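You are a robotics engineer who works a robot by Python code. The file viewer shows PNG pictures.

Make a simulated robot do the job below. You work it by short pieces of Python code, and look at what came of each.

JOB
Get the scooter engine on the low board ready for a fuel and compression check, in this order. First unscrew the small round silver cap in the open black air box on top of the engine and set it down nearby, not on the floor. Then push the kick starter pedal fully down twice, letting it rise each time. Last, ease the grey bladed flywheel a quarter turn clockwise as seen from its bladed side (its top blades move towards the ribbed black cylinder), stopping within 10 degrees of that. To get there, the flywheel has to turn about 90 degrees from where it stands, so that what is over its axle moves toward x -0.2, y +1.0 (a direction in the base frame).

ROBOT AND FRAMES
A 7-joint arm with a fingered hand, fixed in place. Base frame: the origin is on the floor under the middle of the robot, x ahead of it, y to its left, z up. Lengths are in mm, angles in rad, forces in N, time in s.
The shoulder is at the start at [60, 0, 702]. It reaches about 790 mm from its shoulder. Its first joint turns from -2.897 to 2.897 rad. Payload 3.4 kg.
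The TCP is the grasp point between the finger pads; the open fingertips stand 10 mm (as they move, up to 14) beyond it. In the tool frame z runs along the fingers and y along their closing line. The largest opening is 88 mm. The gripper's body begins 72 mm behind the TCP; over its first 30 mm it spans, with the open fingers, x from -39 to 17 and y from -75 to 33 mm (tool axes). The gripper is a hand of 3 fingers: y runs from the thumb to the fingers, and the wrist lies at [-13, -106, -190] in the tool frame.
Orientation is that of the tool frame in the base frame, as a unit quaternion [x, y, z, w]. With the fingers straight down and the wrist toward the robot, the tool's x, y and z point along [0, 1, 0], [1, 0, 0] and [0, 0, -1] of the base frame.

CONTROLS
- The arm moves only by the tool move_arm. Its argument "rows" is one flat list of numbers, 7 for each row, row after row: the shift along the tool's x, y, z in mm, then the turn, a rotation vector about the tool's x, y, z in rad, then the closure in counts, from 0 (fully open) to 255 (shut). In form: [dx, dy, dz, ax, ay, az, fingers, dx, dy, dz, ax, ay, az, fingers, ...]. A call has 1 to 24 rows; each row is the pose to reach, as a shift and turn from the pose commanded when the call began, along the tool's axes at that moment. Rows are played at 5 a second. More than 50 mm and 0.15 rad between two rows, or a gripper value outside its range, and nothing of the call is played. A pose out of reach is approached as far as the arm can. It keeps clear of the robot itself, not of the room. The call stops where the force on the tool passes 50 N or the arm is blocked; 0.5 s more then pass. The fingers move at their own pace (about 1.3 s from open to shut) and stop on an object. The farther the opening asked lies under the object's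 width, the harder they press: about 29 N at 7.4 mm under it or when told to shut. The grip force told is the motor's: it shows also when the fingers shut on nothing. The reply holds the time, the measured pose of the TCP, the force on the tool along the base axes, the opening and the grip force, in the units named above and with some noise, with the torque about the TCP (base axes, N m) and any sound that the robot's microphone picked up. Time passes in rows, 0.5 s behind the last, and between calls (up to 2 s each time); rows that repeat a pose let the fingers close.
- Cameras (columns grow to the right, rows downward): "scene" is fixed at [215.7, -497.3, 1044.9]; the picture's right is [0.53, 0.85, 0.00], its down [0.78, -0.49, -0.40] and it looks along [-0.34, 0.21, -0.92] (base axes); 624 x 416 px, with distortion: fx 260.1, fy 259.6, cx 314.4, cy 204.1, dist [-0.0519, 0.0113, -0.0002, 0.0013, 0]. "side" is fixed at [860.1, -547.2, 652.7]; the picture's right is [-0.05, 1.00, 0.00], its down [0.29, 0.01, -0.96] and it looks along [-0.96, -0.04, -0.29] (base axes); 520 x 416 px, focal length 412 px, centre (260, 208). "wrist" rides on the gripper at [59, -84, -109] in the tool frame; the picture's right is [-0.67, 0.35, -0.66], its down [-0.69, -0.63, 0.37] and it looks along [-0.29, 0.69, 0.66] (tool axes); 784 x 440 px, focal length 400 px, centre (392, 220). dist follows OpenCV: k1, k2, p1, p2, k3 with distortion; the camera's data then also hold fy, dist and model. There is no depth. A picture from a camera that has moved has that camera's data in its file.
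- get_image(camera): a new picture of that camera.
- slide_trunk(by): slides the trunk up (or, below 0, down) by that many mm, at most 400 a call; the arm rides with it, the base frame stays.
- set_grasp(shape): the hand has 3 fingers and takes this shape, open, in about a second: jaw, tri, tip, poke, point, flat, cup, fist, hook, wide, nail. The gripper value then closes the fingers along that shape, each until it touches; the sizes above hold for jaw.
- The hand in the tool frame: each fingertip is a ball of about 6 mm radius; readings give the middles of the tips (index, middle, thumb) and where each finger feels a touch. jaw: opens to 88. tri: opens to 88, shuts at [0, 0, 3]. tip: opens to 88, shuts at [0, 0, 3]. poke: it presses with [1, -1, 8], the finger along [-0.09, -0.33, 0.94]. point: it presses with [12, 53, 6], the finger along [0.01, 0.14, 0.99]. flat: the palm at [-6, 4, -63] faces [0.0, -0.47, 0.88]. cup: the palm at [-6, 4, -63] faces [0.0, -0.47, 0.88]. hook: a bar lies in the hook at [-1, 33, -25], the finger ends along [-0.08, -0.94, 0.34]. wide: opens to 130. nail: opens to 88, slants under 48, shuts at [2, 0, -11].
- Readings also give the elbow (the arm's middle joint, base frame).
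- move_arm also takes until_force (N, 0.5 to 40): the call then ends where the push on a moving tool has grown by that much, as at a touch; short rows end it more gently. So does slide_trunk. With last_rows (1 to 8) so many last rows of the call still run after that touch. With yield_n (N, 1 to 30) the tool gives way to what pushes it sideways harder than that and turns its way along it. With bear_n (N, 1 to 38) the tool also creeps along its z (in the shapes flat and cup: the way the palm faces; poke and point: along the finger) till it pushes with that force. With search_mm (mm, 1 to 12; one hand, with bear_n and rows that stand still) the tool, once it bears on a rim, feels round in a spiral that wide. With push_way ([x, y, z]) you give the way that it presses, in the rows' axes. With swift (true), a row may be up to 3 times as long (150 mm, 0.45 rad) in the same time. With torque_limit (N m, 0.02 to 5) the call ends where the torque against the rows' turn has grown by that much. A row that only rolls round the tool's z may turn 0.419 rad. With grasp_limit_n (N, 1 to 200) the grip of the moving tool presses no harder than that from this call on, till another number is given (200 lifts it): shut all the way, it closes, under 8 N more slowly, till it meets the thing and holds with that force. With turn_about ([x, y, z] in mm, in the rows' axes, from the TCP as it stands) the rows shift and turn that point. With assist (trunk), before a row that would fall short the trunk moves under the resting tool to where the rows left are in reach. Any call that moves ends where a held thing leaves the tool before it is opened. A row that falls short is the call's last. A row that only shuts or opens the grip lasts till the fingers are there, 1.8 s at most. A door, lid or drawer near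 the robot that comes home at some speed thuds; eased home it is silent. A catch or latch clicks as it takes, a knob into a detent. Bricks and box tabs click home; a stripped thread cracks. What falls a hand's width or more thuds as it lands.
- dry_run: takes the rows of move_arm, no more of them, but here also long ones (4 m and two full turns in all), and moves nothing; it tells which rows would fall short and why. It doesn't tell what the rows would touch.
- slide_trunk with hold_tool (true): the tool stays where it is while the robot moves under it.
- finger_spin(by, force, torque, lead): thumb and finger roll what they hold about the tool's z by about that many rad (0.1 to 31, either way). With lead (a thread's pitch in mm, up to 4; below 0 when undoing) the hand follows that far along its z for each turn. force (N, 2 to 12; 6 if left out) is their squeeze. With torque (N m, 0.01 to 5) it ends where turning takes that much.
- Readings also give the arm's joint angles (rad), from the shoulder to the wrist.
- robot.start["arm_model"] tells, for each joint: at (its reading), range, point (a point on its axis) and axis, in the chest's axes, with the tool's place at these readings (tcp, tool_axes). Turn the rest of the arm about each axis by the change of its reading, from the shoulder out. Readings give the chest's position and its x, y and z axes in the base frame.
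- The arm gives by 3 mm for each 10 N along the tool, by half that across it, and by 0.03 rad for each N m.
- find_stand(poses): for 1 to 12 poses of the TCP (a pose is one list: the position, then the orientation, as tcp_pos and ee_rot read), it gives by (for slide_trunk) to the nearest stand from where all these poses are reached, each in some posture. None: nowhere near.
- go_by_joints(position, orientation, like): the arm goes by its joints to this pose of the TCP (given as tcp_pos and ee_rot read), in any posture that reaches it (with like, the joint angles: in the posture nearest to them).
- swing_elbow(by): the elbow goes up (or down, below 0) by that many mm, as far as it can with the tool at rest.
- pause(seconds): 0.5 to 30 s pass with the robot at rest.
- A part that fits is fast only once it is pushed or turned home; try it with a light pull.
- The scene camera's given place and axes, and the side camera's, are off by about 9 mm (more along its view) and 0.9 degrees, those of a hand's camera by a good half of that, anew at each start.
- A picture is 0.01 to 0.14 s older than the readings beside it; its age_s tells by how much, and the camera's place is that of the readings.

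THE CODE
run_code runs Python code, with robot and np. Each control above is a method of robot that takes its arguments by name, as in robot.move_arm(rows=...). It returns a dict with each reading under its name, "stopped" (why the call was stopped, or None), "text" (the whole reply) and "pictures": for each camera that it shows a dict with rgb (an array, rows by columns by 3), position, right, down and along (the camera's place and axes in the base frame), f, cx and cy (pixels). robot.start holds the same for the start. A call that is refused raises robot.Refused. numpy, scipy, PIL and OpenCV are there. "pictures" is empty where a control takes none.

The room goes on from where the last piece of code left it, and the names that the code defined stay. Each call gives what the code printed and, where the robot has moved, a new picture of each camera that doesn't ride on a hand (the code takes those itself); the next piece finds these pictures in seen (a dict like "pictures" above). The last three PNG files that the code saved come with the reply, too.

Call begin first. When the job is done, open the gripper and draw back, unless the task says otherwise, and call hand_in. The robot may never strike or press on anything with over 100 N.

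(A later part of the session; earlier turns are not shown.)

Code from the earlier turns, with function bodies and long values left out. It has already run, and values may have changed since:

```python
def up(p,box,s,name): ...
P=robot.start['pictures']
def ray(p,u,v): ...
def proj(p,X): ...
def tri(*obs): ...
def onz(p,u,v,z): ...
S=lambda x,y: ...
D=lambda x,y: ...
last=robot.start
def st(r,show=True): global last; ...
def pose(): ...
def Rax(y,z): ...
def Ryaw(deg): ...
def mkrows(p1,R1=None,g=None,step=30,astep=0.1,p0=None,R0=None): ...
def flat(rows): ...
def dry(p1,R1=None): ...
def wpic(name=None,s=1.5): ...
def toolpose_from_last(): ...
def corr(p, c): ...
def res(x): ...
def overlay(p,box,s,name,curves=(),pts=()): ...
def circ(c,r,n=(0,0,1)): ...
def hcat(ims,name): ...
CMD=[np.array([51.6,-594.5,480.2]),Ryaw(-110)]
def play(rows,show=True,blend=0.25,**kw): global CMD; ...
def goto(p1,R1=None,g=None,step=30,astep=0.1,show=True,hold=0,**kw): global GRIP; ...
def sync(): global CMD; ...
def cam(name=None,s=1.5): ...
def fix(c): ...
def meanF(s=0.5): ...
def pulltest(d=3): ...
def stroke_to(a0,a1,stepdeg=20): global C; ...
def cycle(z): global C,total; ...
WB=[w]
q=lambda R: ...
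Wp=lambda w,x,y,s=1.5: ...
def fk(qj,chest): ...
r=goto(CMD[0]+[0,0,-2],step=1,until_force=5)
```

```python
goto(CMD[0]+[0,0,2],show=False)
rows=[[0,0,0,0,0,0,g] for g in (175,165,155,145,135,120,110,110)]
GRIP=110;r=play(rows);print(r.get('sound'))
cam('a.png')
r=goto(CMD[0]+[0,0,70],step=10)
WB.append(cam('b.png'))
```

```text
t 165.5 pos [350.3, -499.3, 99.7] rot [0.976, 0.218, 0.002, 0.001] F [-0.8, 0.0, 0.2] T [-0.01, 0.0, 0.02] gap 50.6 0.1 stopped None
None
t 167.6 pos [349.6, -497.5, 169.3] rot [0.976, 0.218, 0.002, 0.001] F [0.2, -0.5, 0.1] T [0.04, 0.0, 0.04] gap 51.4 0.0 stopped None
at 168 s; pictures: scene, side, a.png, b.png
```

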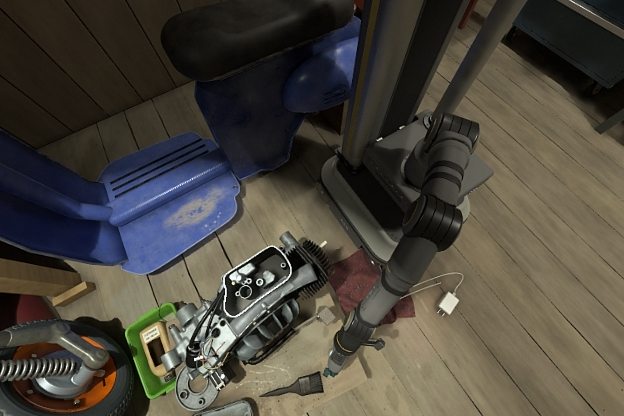

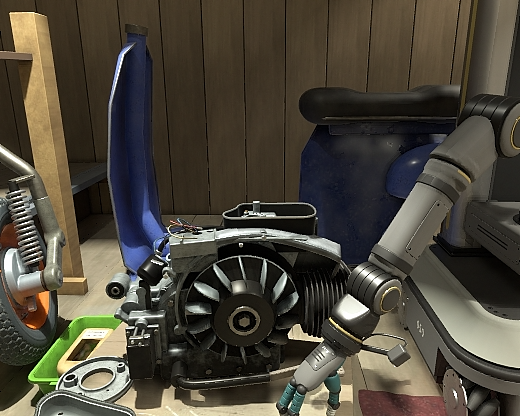

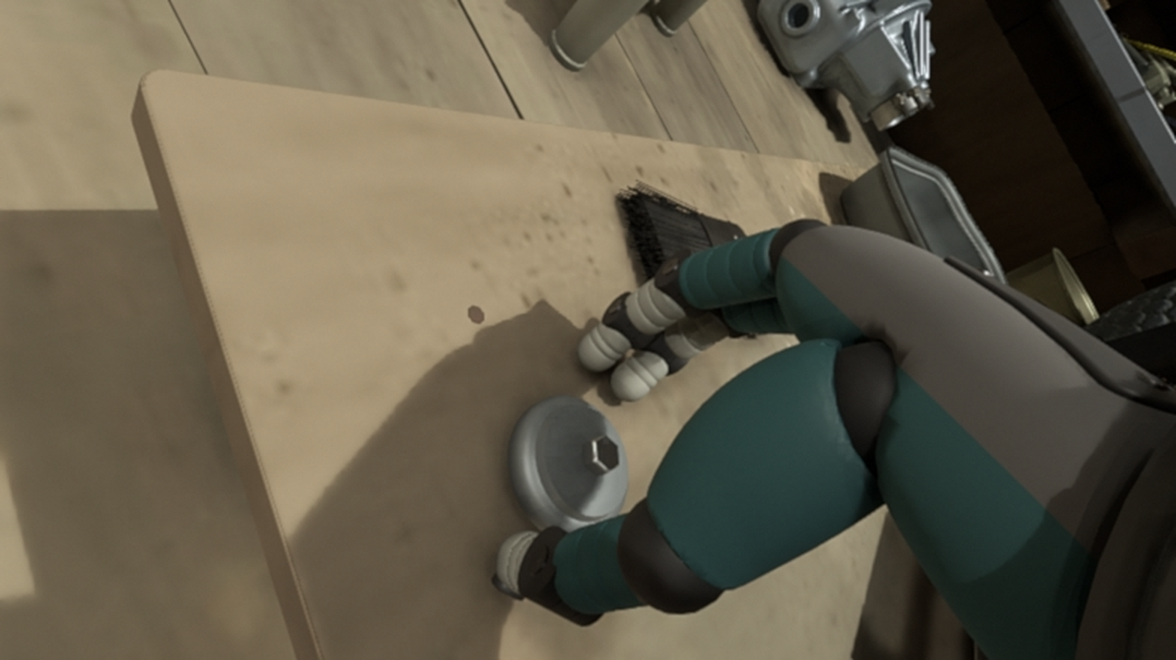

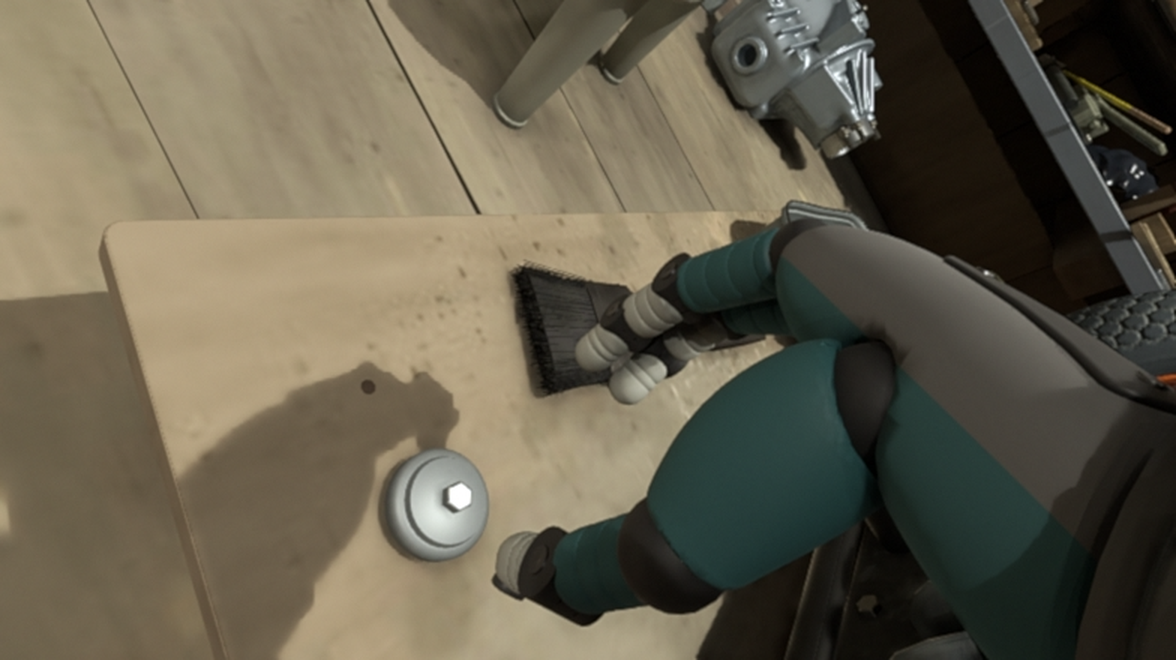

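```python
goto([345,-470,260],Ryaw(-75),step=20)
r=goto([255,-455,270],Ryaw(-75),step=20,astep=0.08)
WK=[cam('a.png')]
r=goto([240,-440,225],Ryaw(-65),step=15,astep=0.08,until_force=5)
WK.append(cam('b.png'))
for w in WK:print(proj(w,[234,-458,172])*1.5)
```

```text
t 169.1 pos [345.3, -470.2, 260.4] rot [0.992, 0.128, 0.003, 0.002] F [1.5, 0.9, 0.6] T [-0.01, -0.02, 0.02] gap 51.4 0.1 stopped None
t 170.7 pos [255.0, -453.8, 269.2] rot [0.992, 0.128, -0.001, 0.0] F [-0.4, 0.0, -0.4] T [-0.04, 0.0, -0.01] gap 51.4 0.0 stopped None
t 173.1 pos [239.3, -439.9, 225.1] rot [0.977, 0.215, -0.001, -0.001] F [-0.1, 0.0, -1.0] T [-0.01, 0.02, 0.02] gap 51.4 0.0 stopped None
[440.4  547.04]
[516.32 476.92]
at 173 s; pictures: scene, side, a.png, b.png
```

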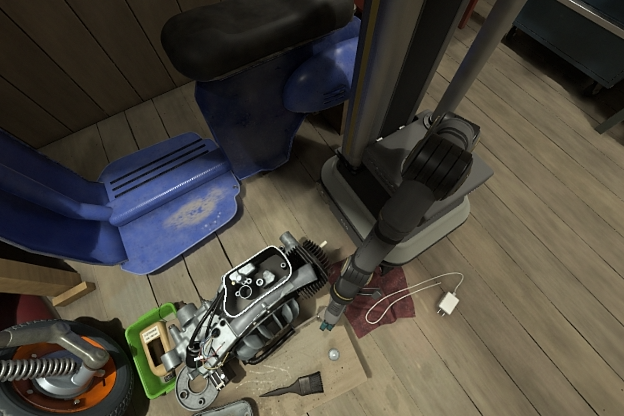

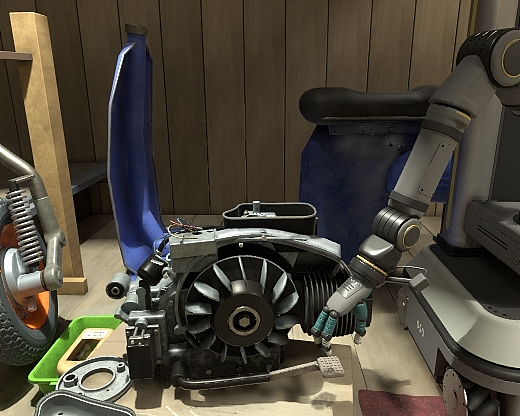

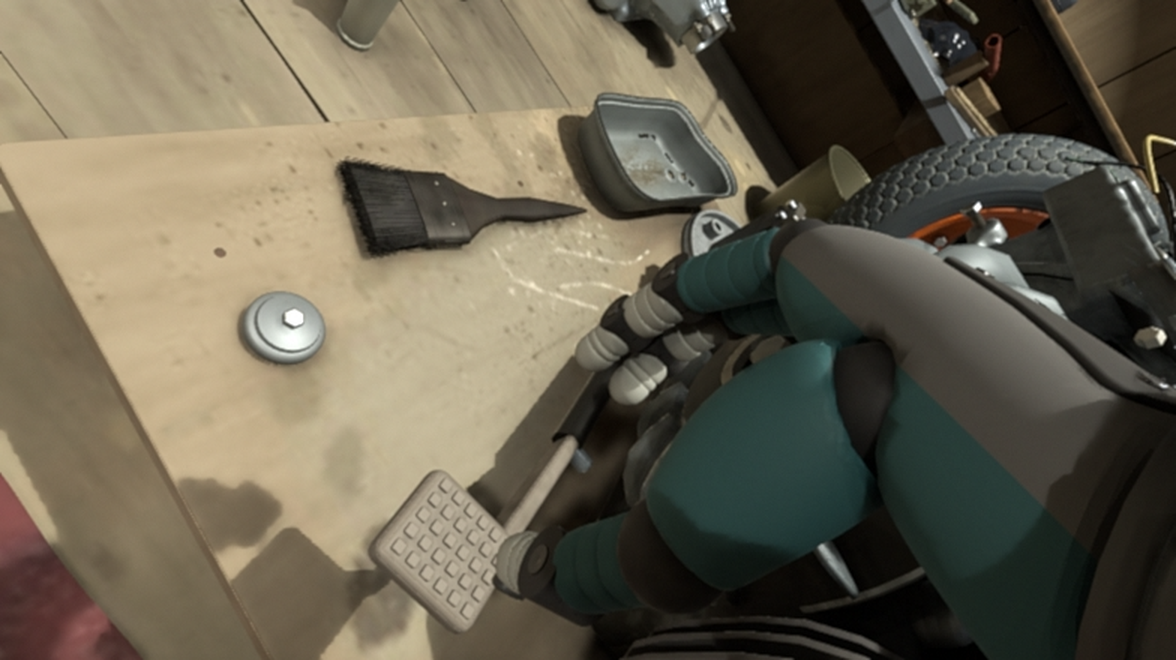

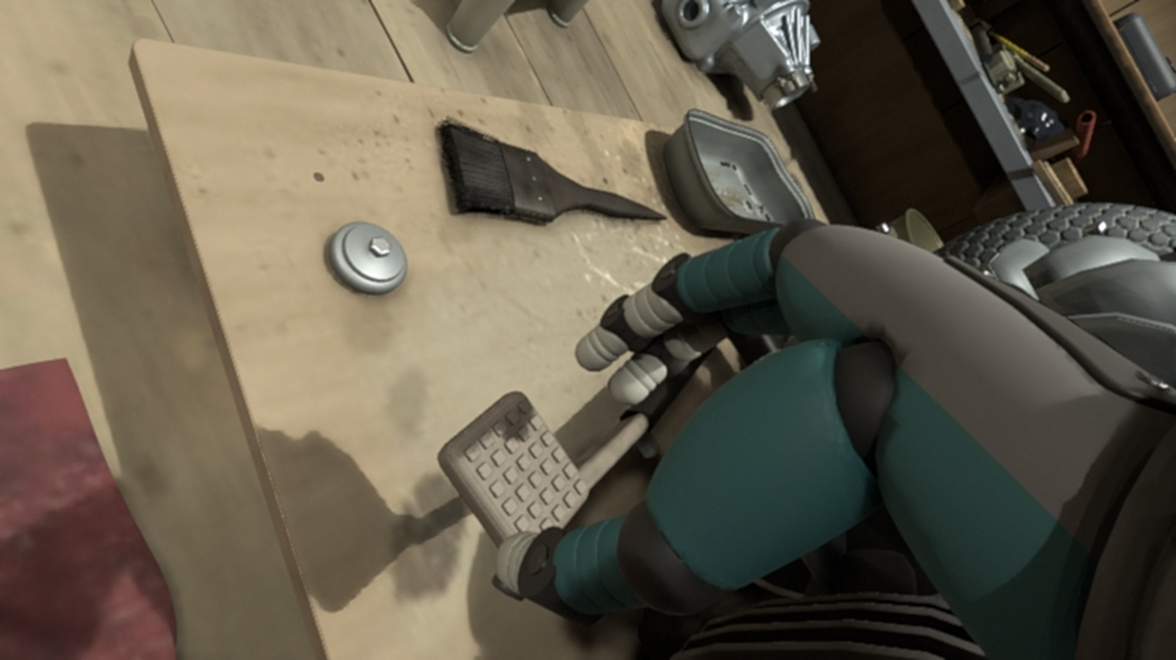

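```python
hcat([overlay(WK[0],(230,295,370,435),6,None),overlay(WK[1],(275,245,415,385),6,None)],'a.png')
overlay(WB[1],(260,340,360,440),8,'b.png')
def avgpic(c,n=6):
    ps=[fix(c) for i in range(n)];p=dict(ps[0]);p['rgb']=np.mean([x['rgb'].astype(float) for x in ps],0).round().astype(np.uint8);return p
SIDE0=avgpic('side')
overlay(SIDE0,(160,235,360,405),6,'c.png')
```

```text
at 173 s; pictures: a.png, b.png, c.png
```

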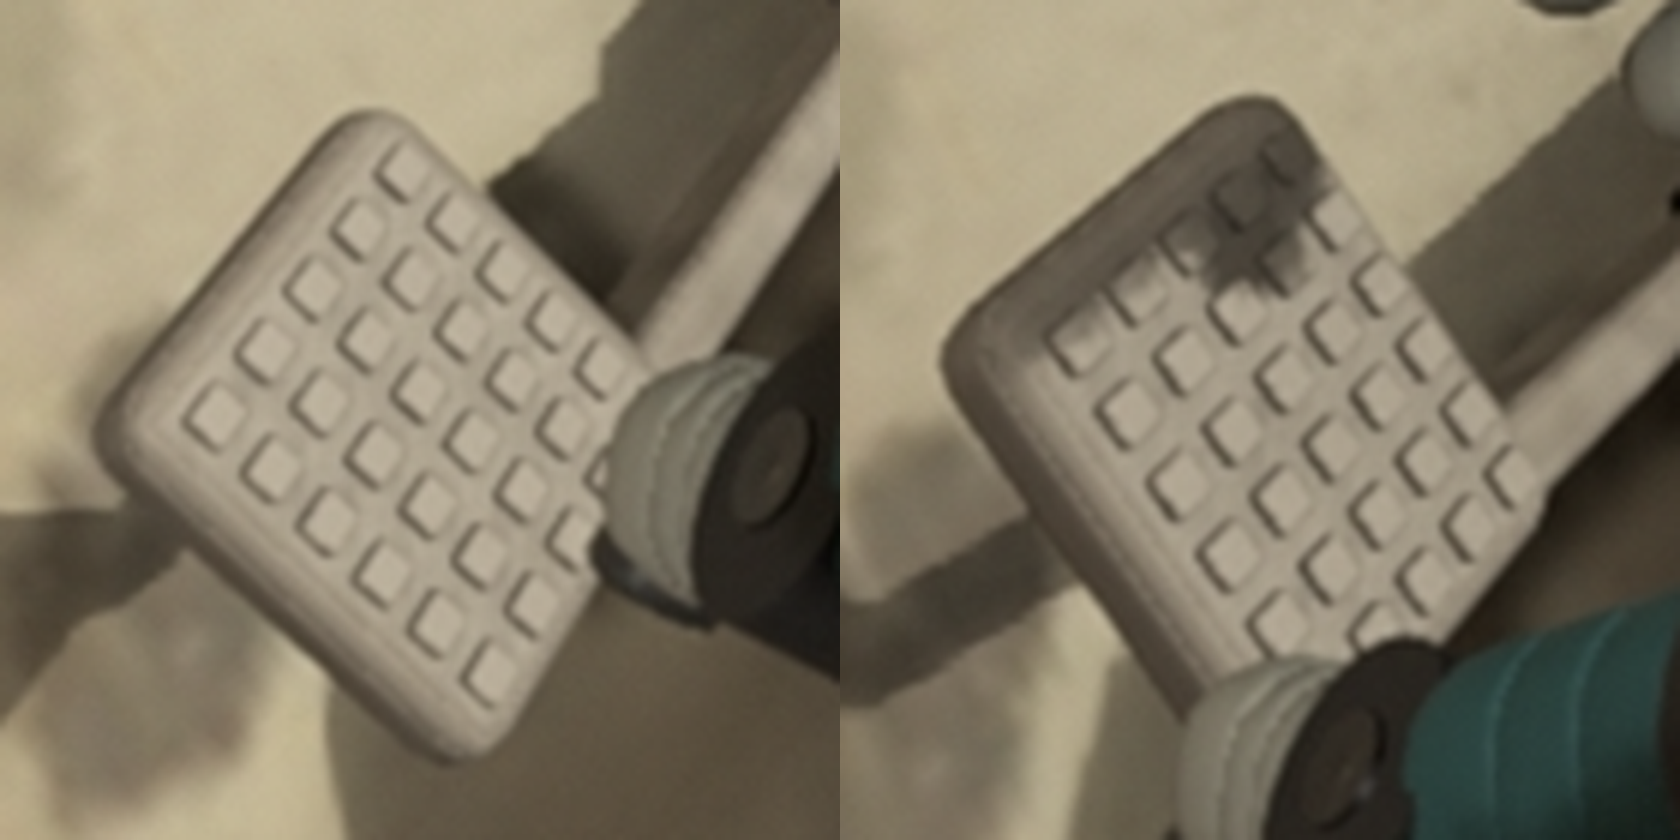

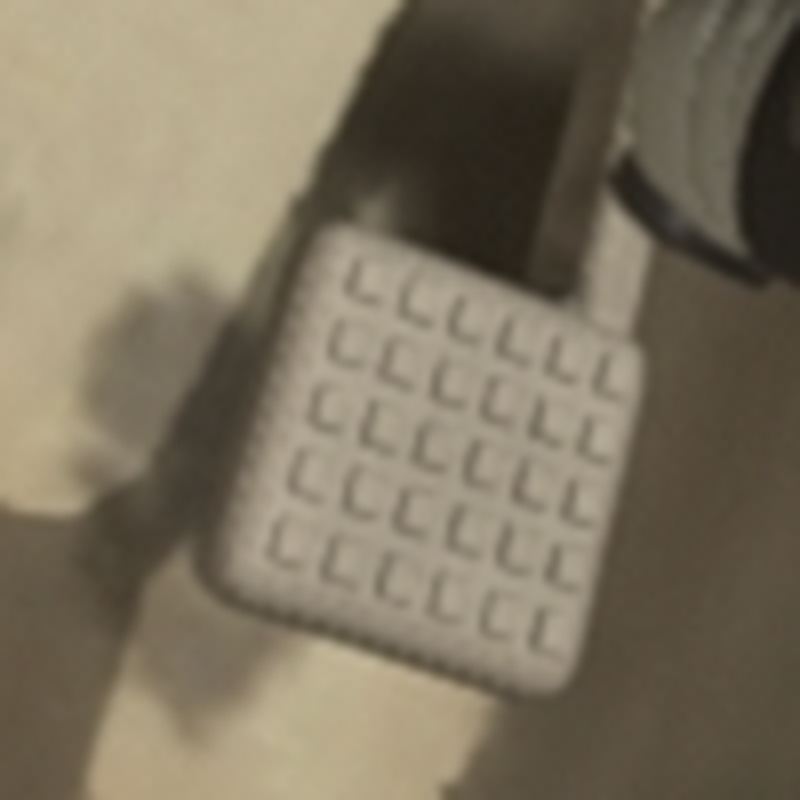

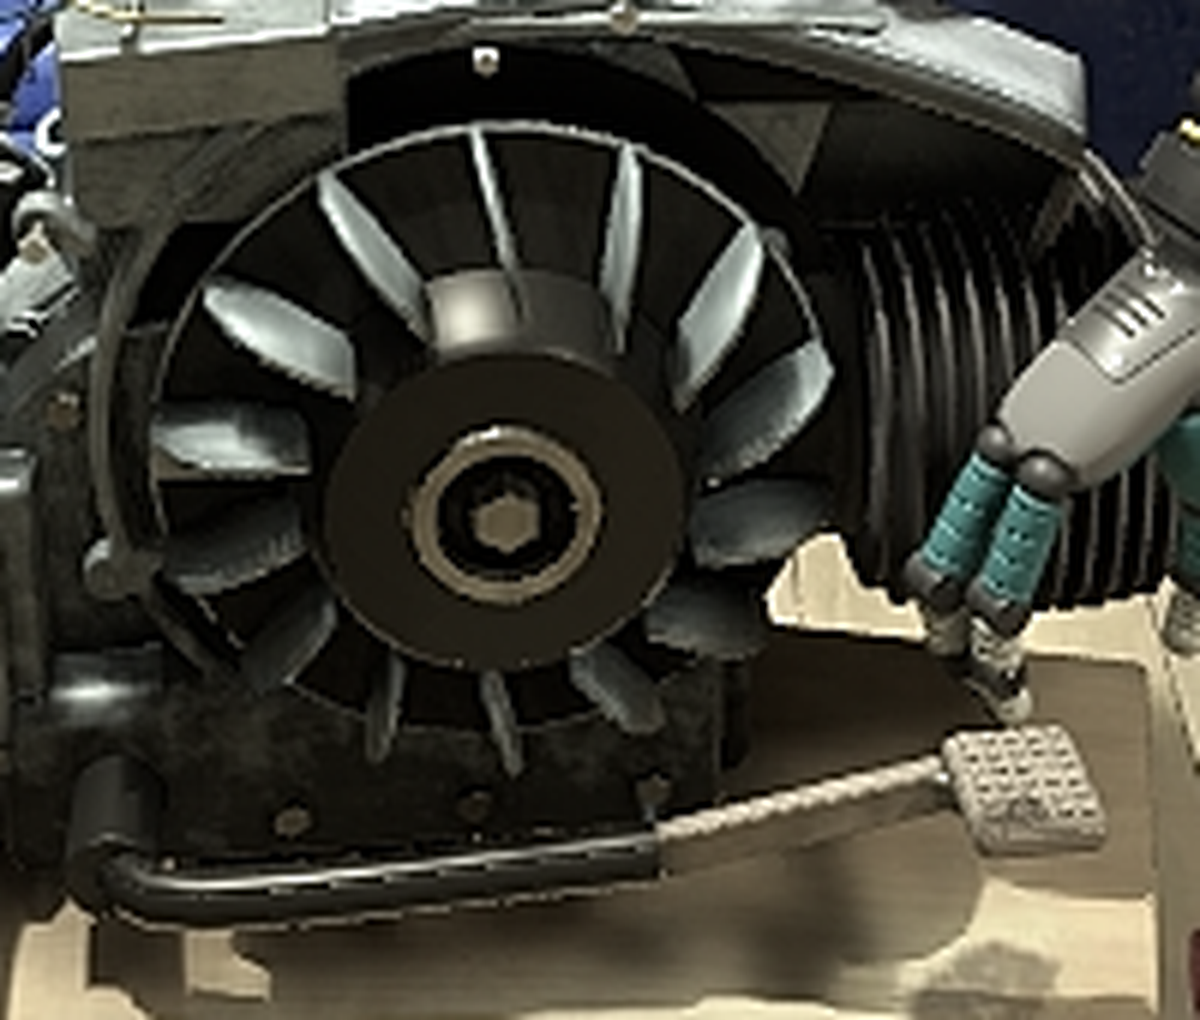

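```python
Cr=lambda w,box,s,x,y:(w,box[0]+x/s-.5,box[1]+y/s-.5)
k0=lambda x,y:Cr(WK[0],(230,295),6,x,y);k1=lambda x,y:Cr(WK[1],(275,245),6,x,y);b1=lambda x,y:Cr(WB[1],(260,340),8,x,y)
sd=lambda x,y:Cr(SIDE0,(160,235),6,x,y)
A=tri(k0(405,175),k1(450,155),b1(368,283));B=tri(k0(217,415),k1(240,343),b1(288,545));Cc=tri(k0(495,675),b1(548,630));E=tri(k0(605,370),k1(632,412),b1(565,360))
print(A,B,Cc,E,sep='\n')
print('joint',tri(Wp(WK[0],567,440),Wp(WK[1],637,415)), tri(Wp(WK[0],567,440),Wp(WK[1],637,415),sd(660,835)))
print('cap',tri(Wp(WK[0],293,318),Wp(WK[1],380,245),Wp(WB[5],458,496)))
ctr=(A[0]+Cc[0])/2;print(ctr,proj(SIDE0,ctr),sd(1022,775)[1:])
```

```text
(array([ 252.62, -469.07,  180.42]), [1.1, 1.6, 0.7])
(array([ 248.01, -442.24,  180.25]), [1.0, 1.4, 0.6])
(array([ 211.09, -450.73,  175.08]), [0.2, 0.2])
(array([ 225.68, -474.06,  180.37]), [1.2, 1.5, 0.5])
joint (array([ 221.07, -558.73,  145.78]), [1.7, 1.7]) (array([ 221.21, -560.31,  142.55]), [3.0, 0.9, 2.7])
cap (array([ 345.92, -495.15,  111.49]), [0.9, 2.2, 2.3])
[ 231.85 -459.9   177.75] [325.07 361.39] (329.83333333333337, 363.66666666666663)
at 173 s; pictures: none, as the robot has not moved
```

```python
goto([238,-455,245],Ryaw(-70),step=15)
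r=st(robot.set_grasp(shape='poke'));GRIP=0;print(r['text'])
RK=Ryaw(-70)
off=RK.apply([1,-1,8]);print(off)
PK=np.array([232.5,-459.5,180])-off
r=goto(PK+[0,0,15],RK,step=10,until_force=3,grasp_limit_n=200)
cam('a.png')
r=goto(PK+[0,0,-6],RK,step=2,until_force=2);print(r['text'])
cam('b.png')
overlay(fix('side'),(160,235,380,416),5,'c.png')
```

```text
t 174.1 pos [238.3, -453.3, 246.9] rot [0.985, 0.172, -0.001, 0.0] F [0.1, -0.2, -0.4] T [-0.03, 0.02, -0.01] gap 51.4 0.1 stopped None
t 175.7 pos [238.4, -453.3, 246.8] rot [0.985, 0.173, 0.0, -0.001] F [0.2, -0.6, -1.3] T [-0.02, 0.0, 0.01] gap 0.0 0.1 stopped None
time_s: 175.7
tcp_pos: [238.4, -453.3, 246.8]
ee_rot: [0.985, 0.173, 0.0, -0.001]
contact_force: [0.2, -0.6, -1.3]
torque: [-0.02, 0.0, 0.01]
finger_gap: 0.0
finger_force: 0.1
shape: poke
fingertips: [[0.7, 3.8, 4.3], [-8.4, -3.5, -37.3], [10.8, 1.8, -32.0]]
joint angles: [1.162, 0.808, -0.063, 1.868, -0.143, -0.18, 0.183]
elbow: [141.1, -196.2, 700.0]
trunk travel left (down, up): [-17.0, 573.0]
chest position: [-1.3, -0.9, 542.6]
chest axes: [[1.0, 0.0, 0.0006], [0.0, 1.0, 0.0003], [-0.0006, -0.0003, 1.0]]
[ 0.6   1.28 -8.  ]
t 177.9 pos [232.5, -459.8, 203.0] rot [0.985, 0.173, 0.0, -0.001] F [-0.2, 0.0, 0.4] T [-0.06, 0.01, -0.03] gap 0.0 0.0 stopped None
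t 180.2 pos [232.3, -460.1, 188.7] rot [0.985, 0.173, 0.0, -0.001] F [1.0, 0.2, 1.1] T [-0.02, -0.03, -0.02] gap 0.0 0.0 stopped stopped in row 9: the force on the tool changed by as much as was asked; the commanded pose now lies on the row's line, as far along as the tool got
time_s: 180.2
tcp_pos: [232.3, -460.1, 188.7]
ee_rot: [0.985, 0.173, 0.0, -0.001]
contact_force: [1.0, 0.2, 1.1]
torque: [-0.02, -0.03, -0.02]
finger_gap: 0.0
finger_force: 0.0
shape: poke
fingertips: [[1.6, -0.7, 2.2], [-8.4, -4.1, -40.8], [5.2, -3.0, -33.4]]
touch: [[3.9, 3.1, 8.2], -, -]
joint angles: [1.187, 1.004, -0.061, 1.754, -0.152, -0.264, 0.18]
elbow: [148.3, -221.8, 652.3]
joints allow a turn about the tool's z of: [2.094, -1.92]
trunk travel left (down, up): [-17.0, 573.0]
chest position: [-1.3, -0.8, 542.5]
chest axes: [[1.0, 0.0, 0.0007], [0.0, 1.0, 0.0002], [-0.0007, -0.0002, 1.0]]
stopped in row 9: the force on the tool changed by as much as was asked; the commanded pose now lies on the row's line, as far along as the tool got
at 180 s; pictures: scene, side, a.png, b.png, c.png
```

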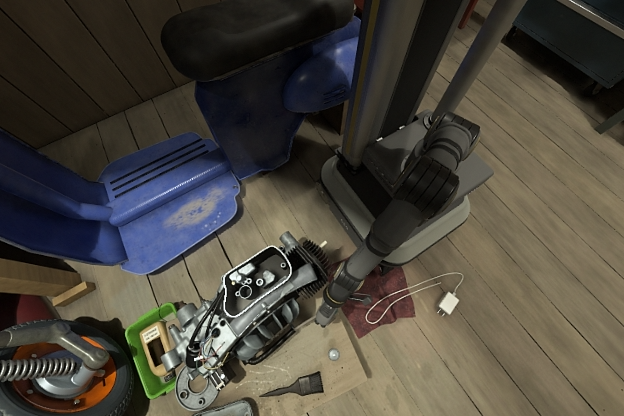

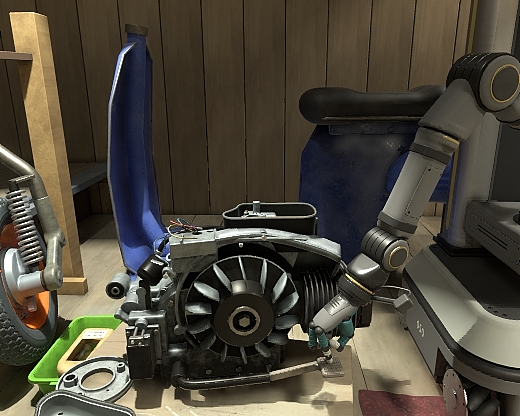

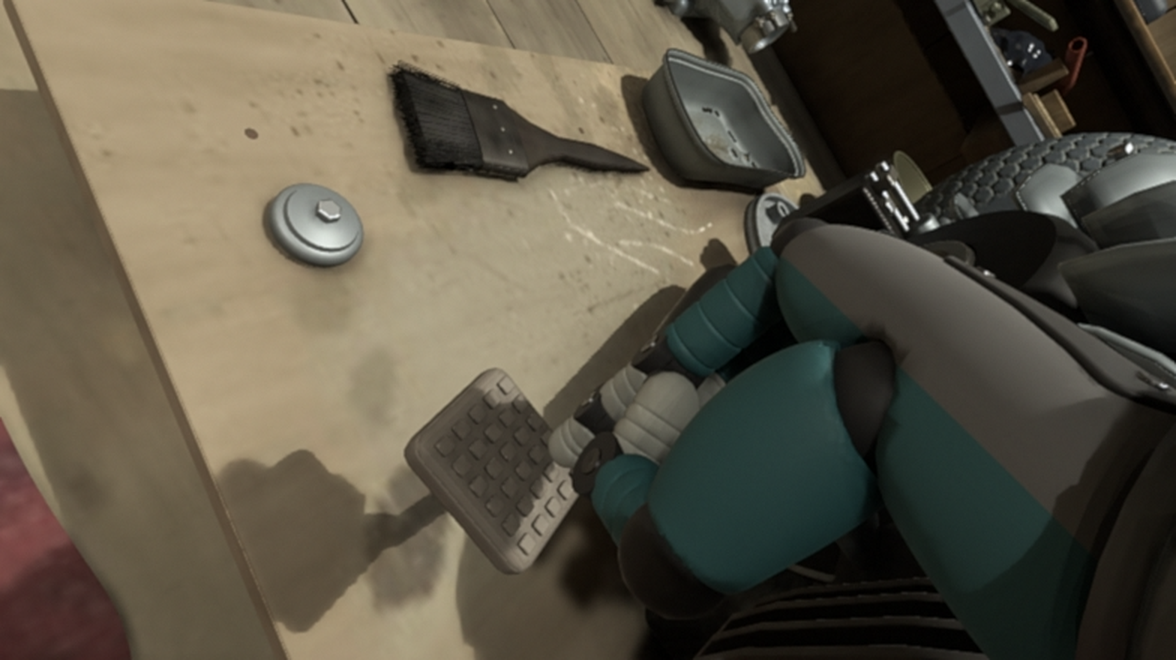

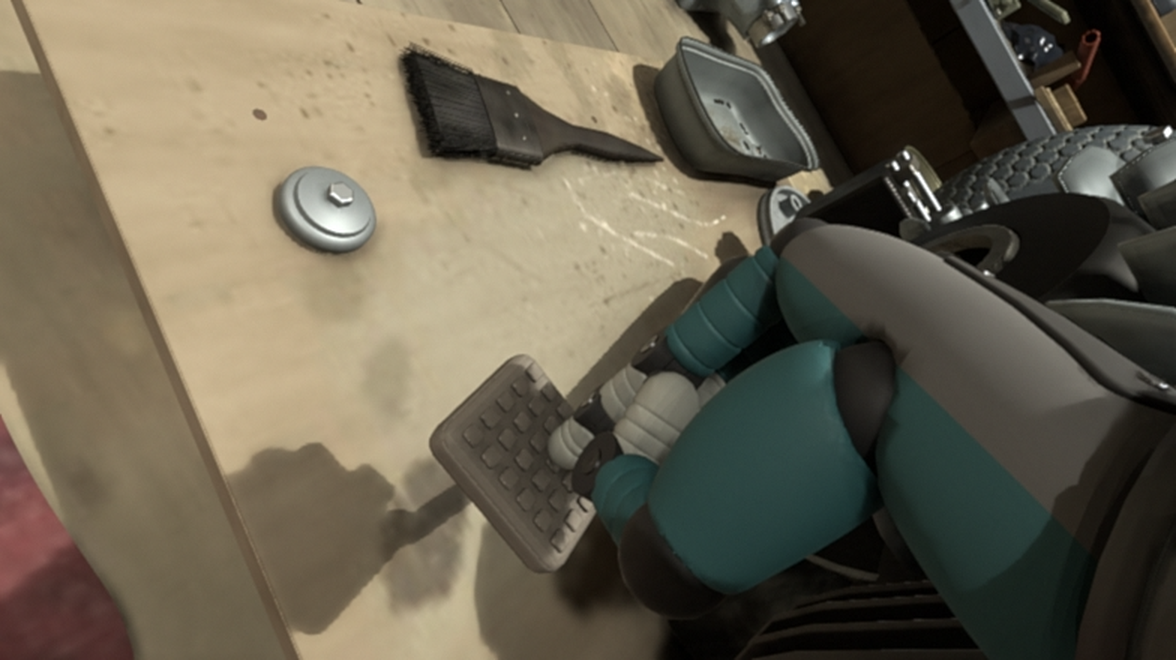

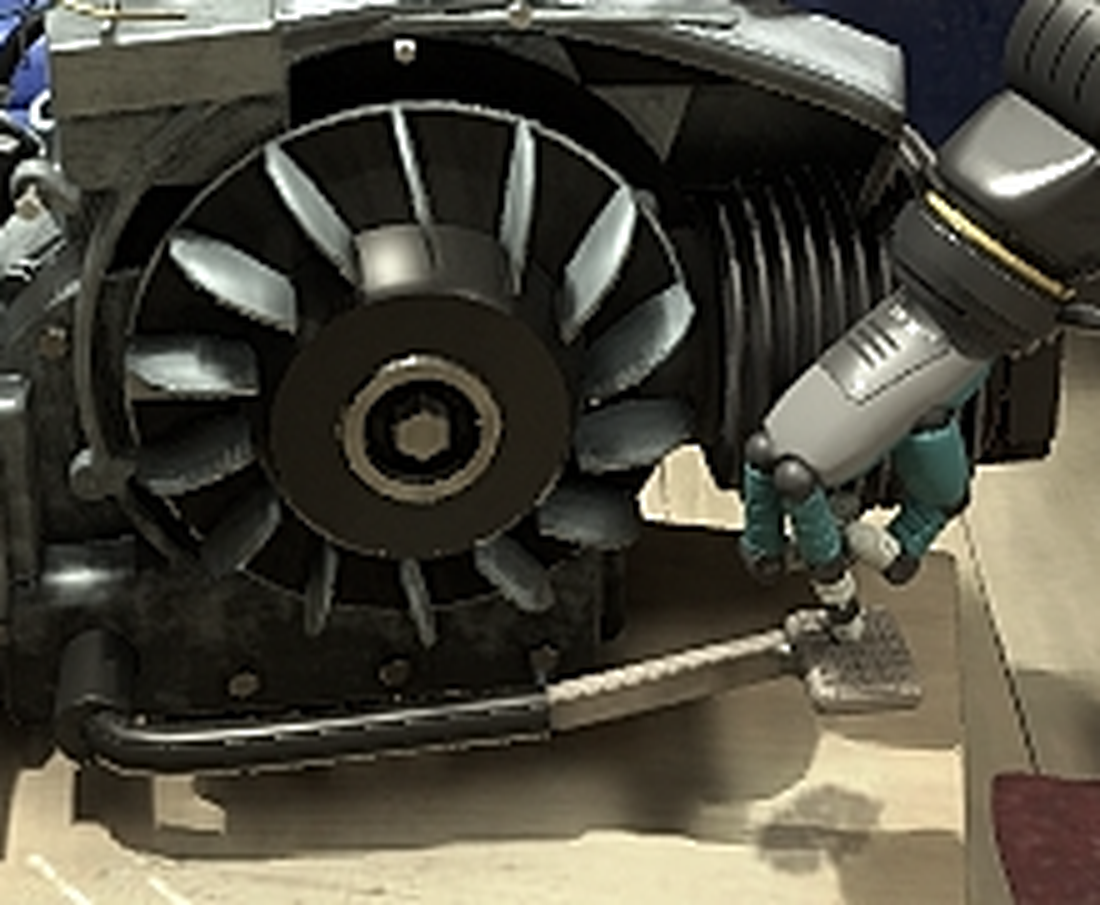

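```python
goto(CMD[0]+[0,0,5],show=False)
PK=np.array([235,-458.5,189.])
goto(PK+[0,0,4],RK,show=False,step=3)
def pressto(z,uf=12):
    r=goto([PK[0],PK[1],z],RK,step=4,show=False,until_force=uf)
    F=meanF();print('z cmd %.0f'%z,'pos',last['tcp_pos'],'F',F,'tip',last['fingertips'][0],last.get('touch'),r['stopped'] and 'STOP',r.get('sound'))
    return r,F
for z in (180,170,160,150):
    r,F=pressto(z)
    if r['stopped'] or F[2]>30:break
cam('a.png')
overlay(fix('side'),(160,235,380,416),5,'c.png')
```

```text
z cmd 180 pos [235.6, -459.8, 182.7] F [-1.93  0.14  7.13] tip [2.3, -1.5, 1.9] [[4.0, 1.1, 8.4], None, None] None None
z cmd 170 pos [235.0, -458.2, 175.2] F [-0.16  3.61  8.69] tip [1.9, -0.5, 1.7] [[3.5, 2.9, 8.9], None, None] None None
z cmd 160 pos [235.4, -458.8, 163.1] F [0.79 2.47 9.35] tip [1.3, 0.3, 3.1] [[4.4, 4.1, 8.5], None, None] None None
z cmd 150 pos [236.1, -457.6, 154.2] F [ 0.28  5.11 10.01] tip [1.9, 2.5, 3.5] [[3.8, 5.3, 8.9], None, None] None None
at 189 s; pictures: scene, side, a.png, c.png
```

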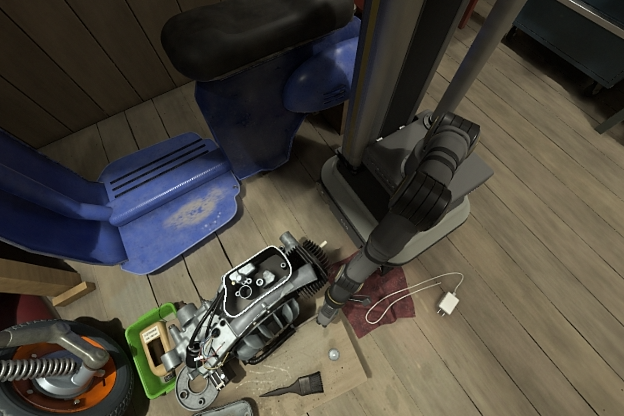

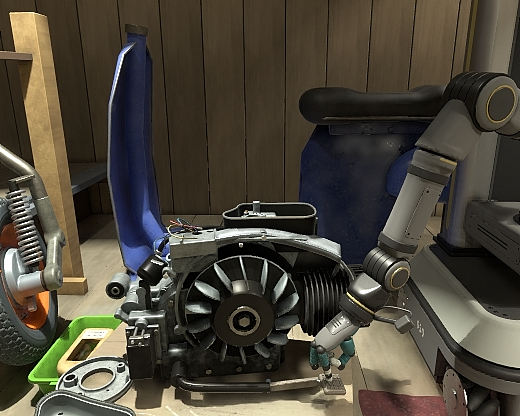

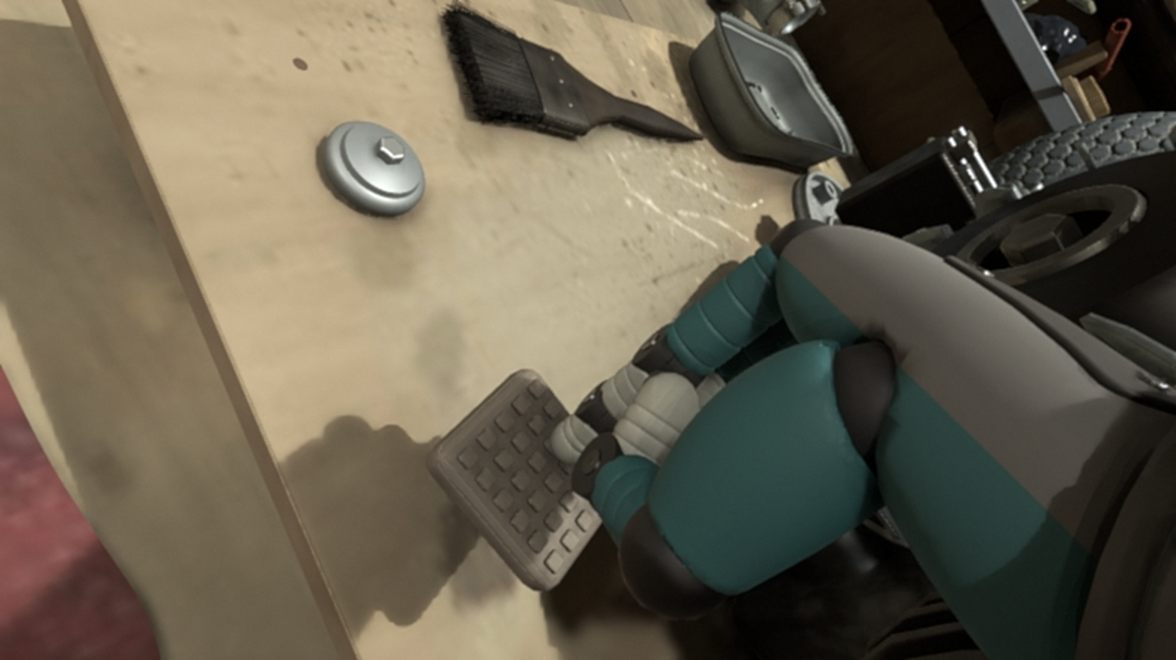

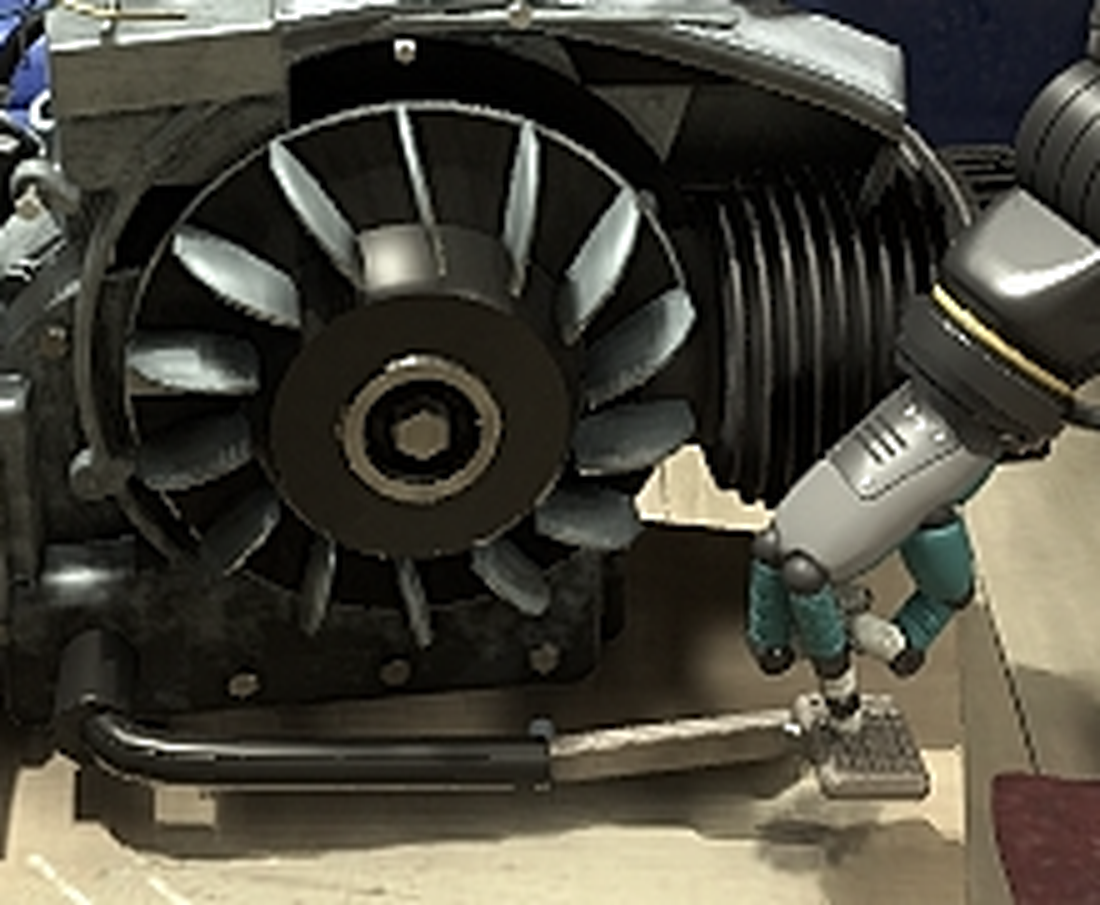

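```python
SIDE1=avgpic('side',8)
def bright(p,g=0.6):
    q=dict(p);q['rgb']=(255*(p['rgb']/255.)**g).astype(np.uint8);return q
hcat([overlay(bright(s),(205,275,285,355),10,None) for s in (SIDE0,SIDE1)],'a.png')
hcat([overlay(bright(s),(175,245,305,375),6,None) for s in (SIDE0,SIDE1)],'b.png')
```

```text
at 189 s; pictures: a.png, b.png
```

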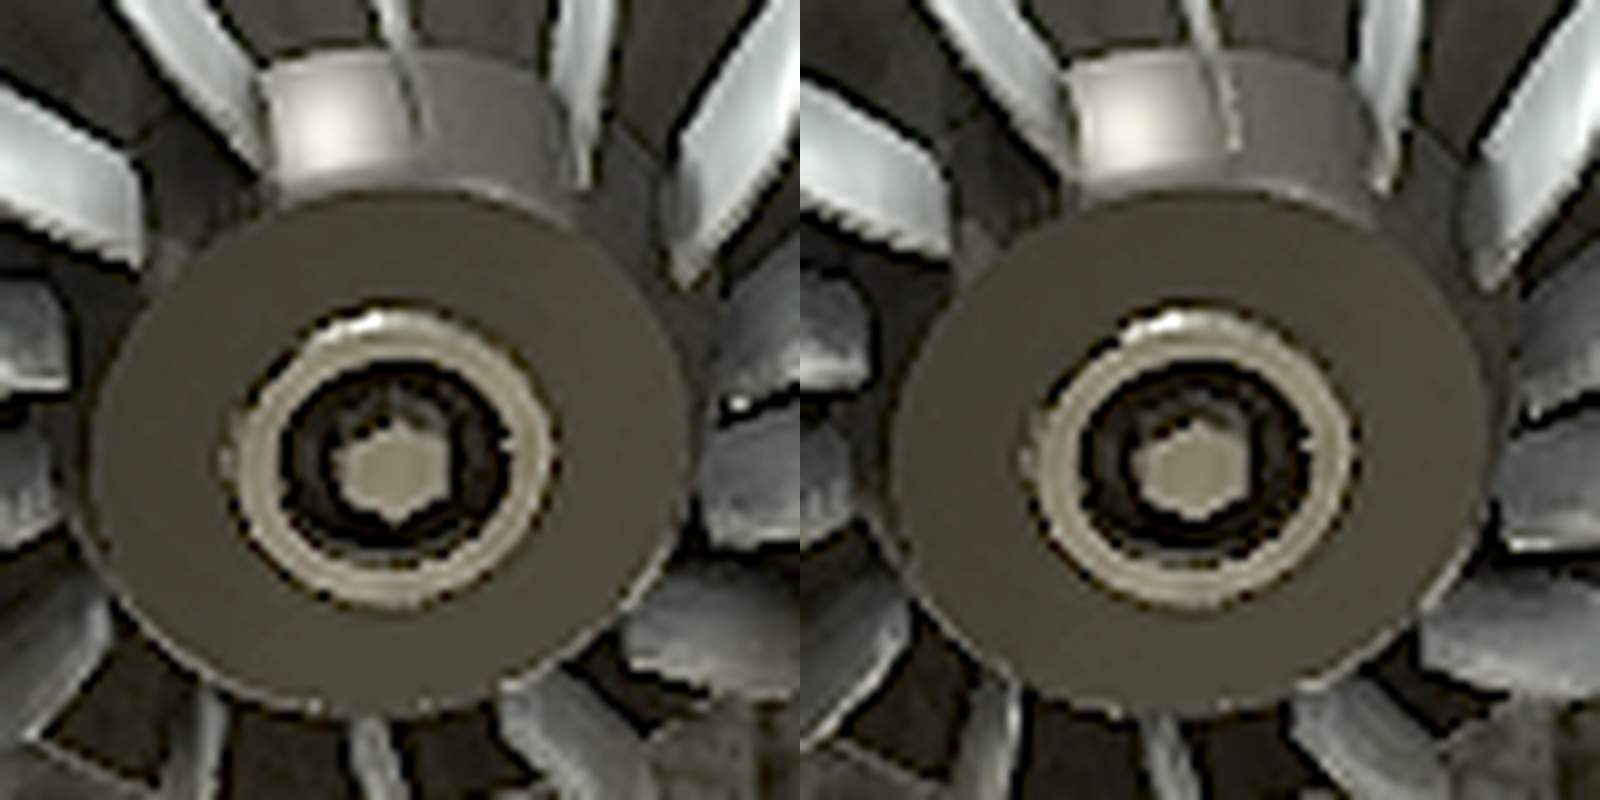

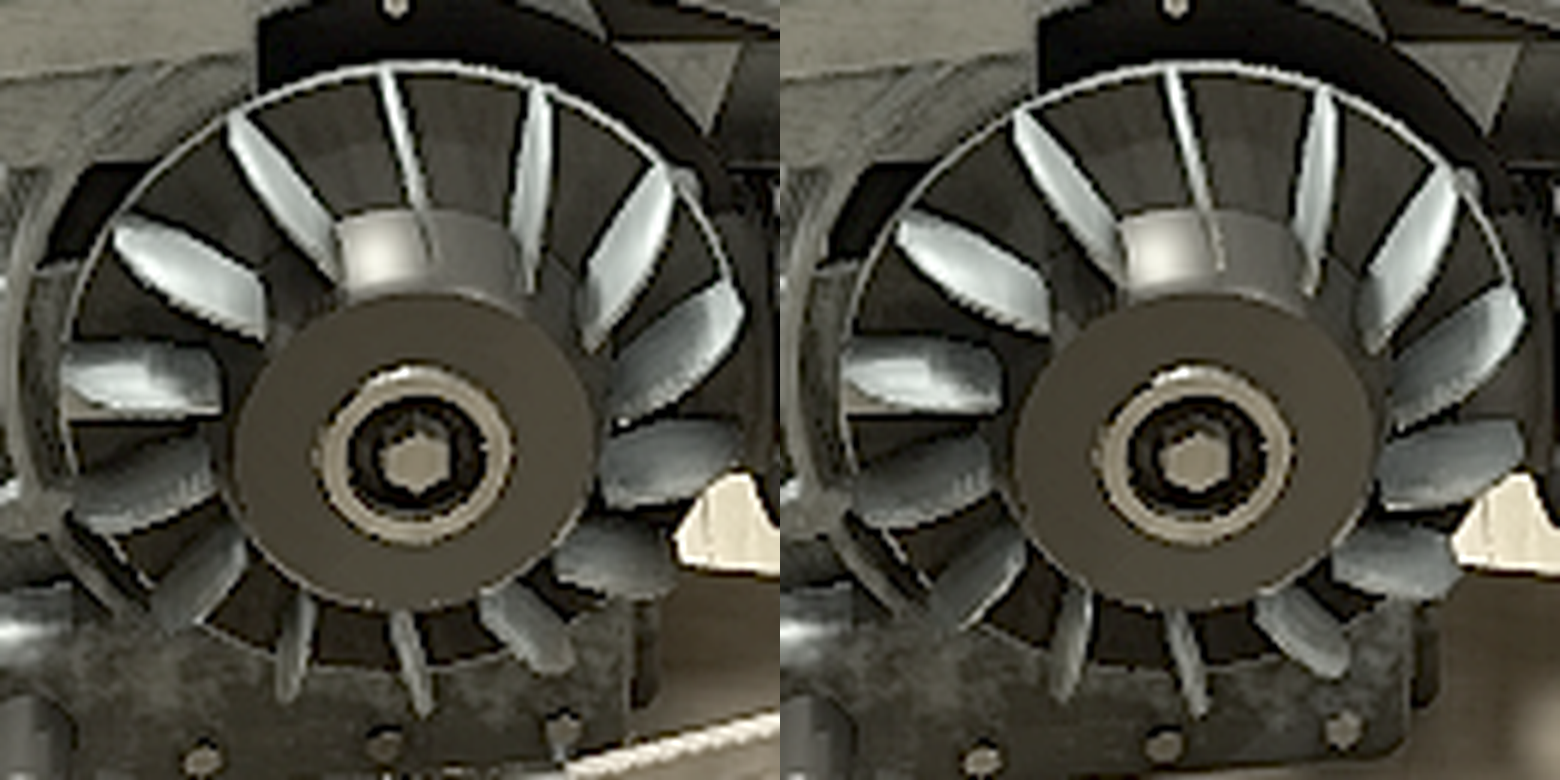

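```python
from scipy.ndimage import map_coordinates,gaussian_filter1d
def prof(p,a0=-75,a1=60):
    g=p['rgb'].astype(float).mean(2);A=np.radians(np.arange(a0,a1,0.1));out=[]
    for k in (0.90,0.92,0.94):
        out.append(map_coordinates(g,[305.3-50.5*k*np.cos(A),241.5+56*k*np.sin(A)],order=1))
    return np.degrees(A),gaussian_filter1d(np.mean(out,0),5)
from scipy.signal import find_peaks
def blades(p,a0=-75,a1=60):
    A,y=prof(p,a0,a1);i,_=find_peaks(y,prominence=35,distance=120);o=[]
    for k in i:
        s=slice(max(0,k-60),k+60);w=np.clip(y[s]-0.6*y[k],0,None);o.append(float((A[s]*w).sum()/w.sum()))
    return np.array(o)
print(blades(P['side']),blades(SIDE0),blades(SIDE1))
PK[1]+=1.5
for z in (146,142,136,130,124,118,112,106):
    r,F=pressto(z,10);print('   ',blades(fix('side')))
    if r['stopped'] or F[2]>25:break
cam('a.png')
overlay(fix('side'),(160,235,380,416),5,'c.png')
```

```text
[-63.46 -31.68  -2.37  26.75  55.67] [-63.49 -31.8   -2.42  26.71  55.62] [-62.24 -30.76  -1.38  27.75  56.83]
z cmd 146 pos [234.4, -457.0, 150.8] F [-1.87  3.82 10.17] tip [1.6, 3.4, 3.0] [[4.4, 6.1, 9.2], None, None] None None
    [-62.24 -30.75  -1.37  27.75  56.84]
z cmd 142 pos [235.5, -457.9, 146.4] F [-1.07  3.67 10.54] tip [1.4, 3.1, 2.8] [[4.3, 4.4, 9.6], None, None] None None
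    [-62.22 -30.72  -1.35  27.78  56.86]
z cmd 136 pos [235.2, -457.9, 142.3] F [-0.72  3.76 10.85] tip [2.7, 1.7, 2.8] [[3.9, 4.4, 9.1], None, None] None None
    [-62.18 -30.7   -1.37  27.83  56.88]
z cmd 130 pos [234.6, -458.3, 134.7] F [-1.25  4.16 11.29] tip [2.7, 1.7, 2.8] [[4.0, 5.2, 8.9], None, None] None None
    [-62.14 -30.66  -1.35  27.83  56.9 ]
z cmd 124 pos [235.5, -458.6, 133.2] F [-0.91  4.72 19.47] tip [1.8, 0.6, 2.9] [[4.2, 3.6, 9.3], None, None] None None
    [-62.11 -30.63  -1.33  27.9   56.91]
z cmd 118 pos [235.7, -457.3, 136.6] F [-1.11  4.31 11.11] tip [1.1, 2.4, 3.2] [[3.9, 6.0, 9.2], None, None] STOP None
    [-62.19 -30.63  -1.33  27.91  56.92]
at 199 s; pictures: scene, side, a.png, c.png
```

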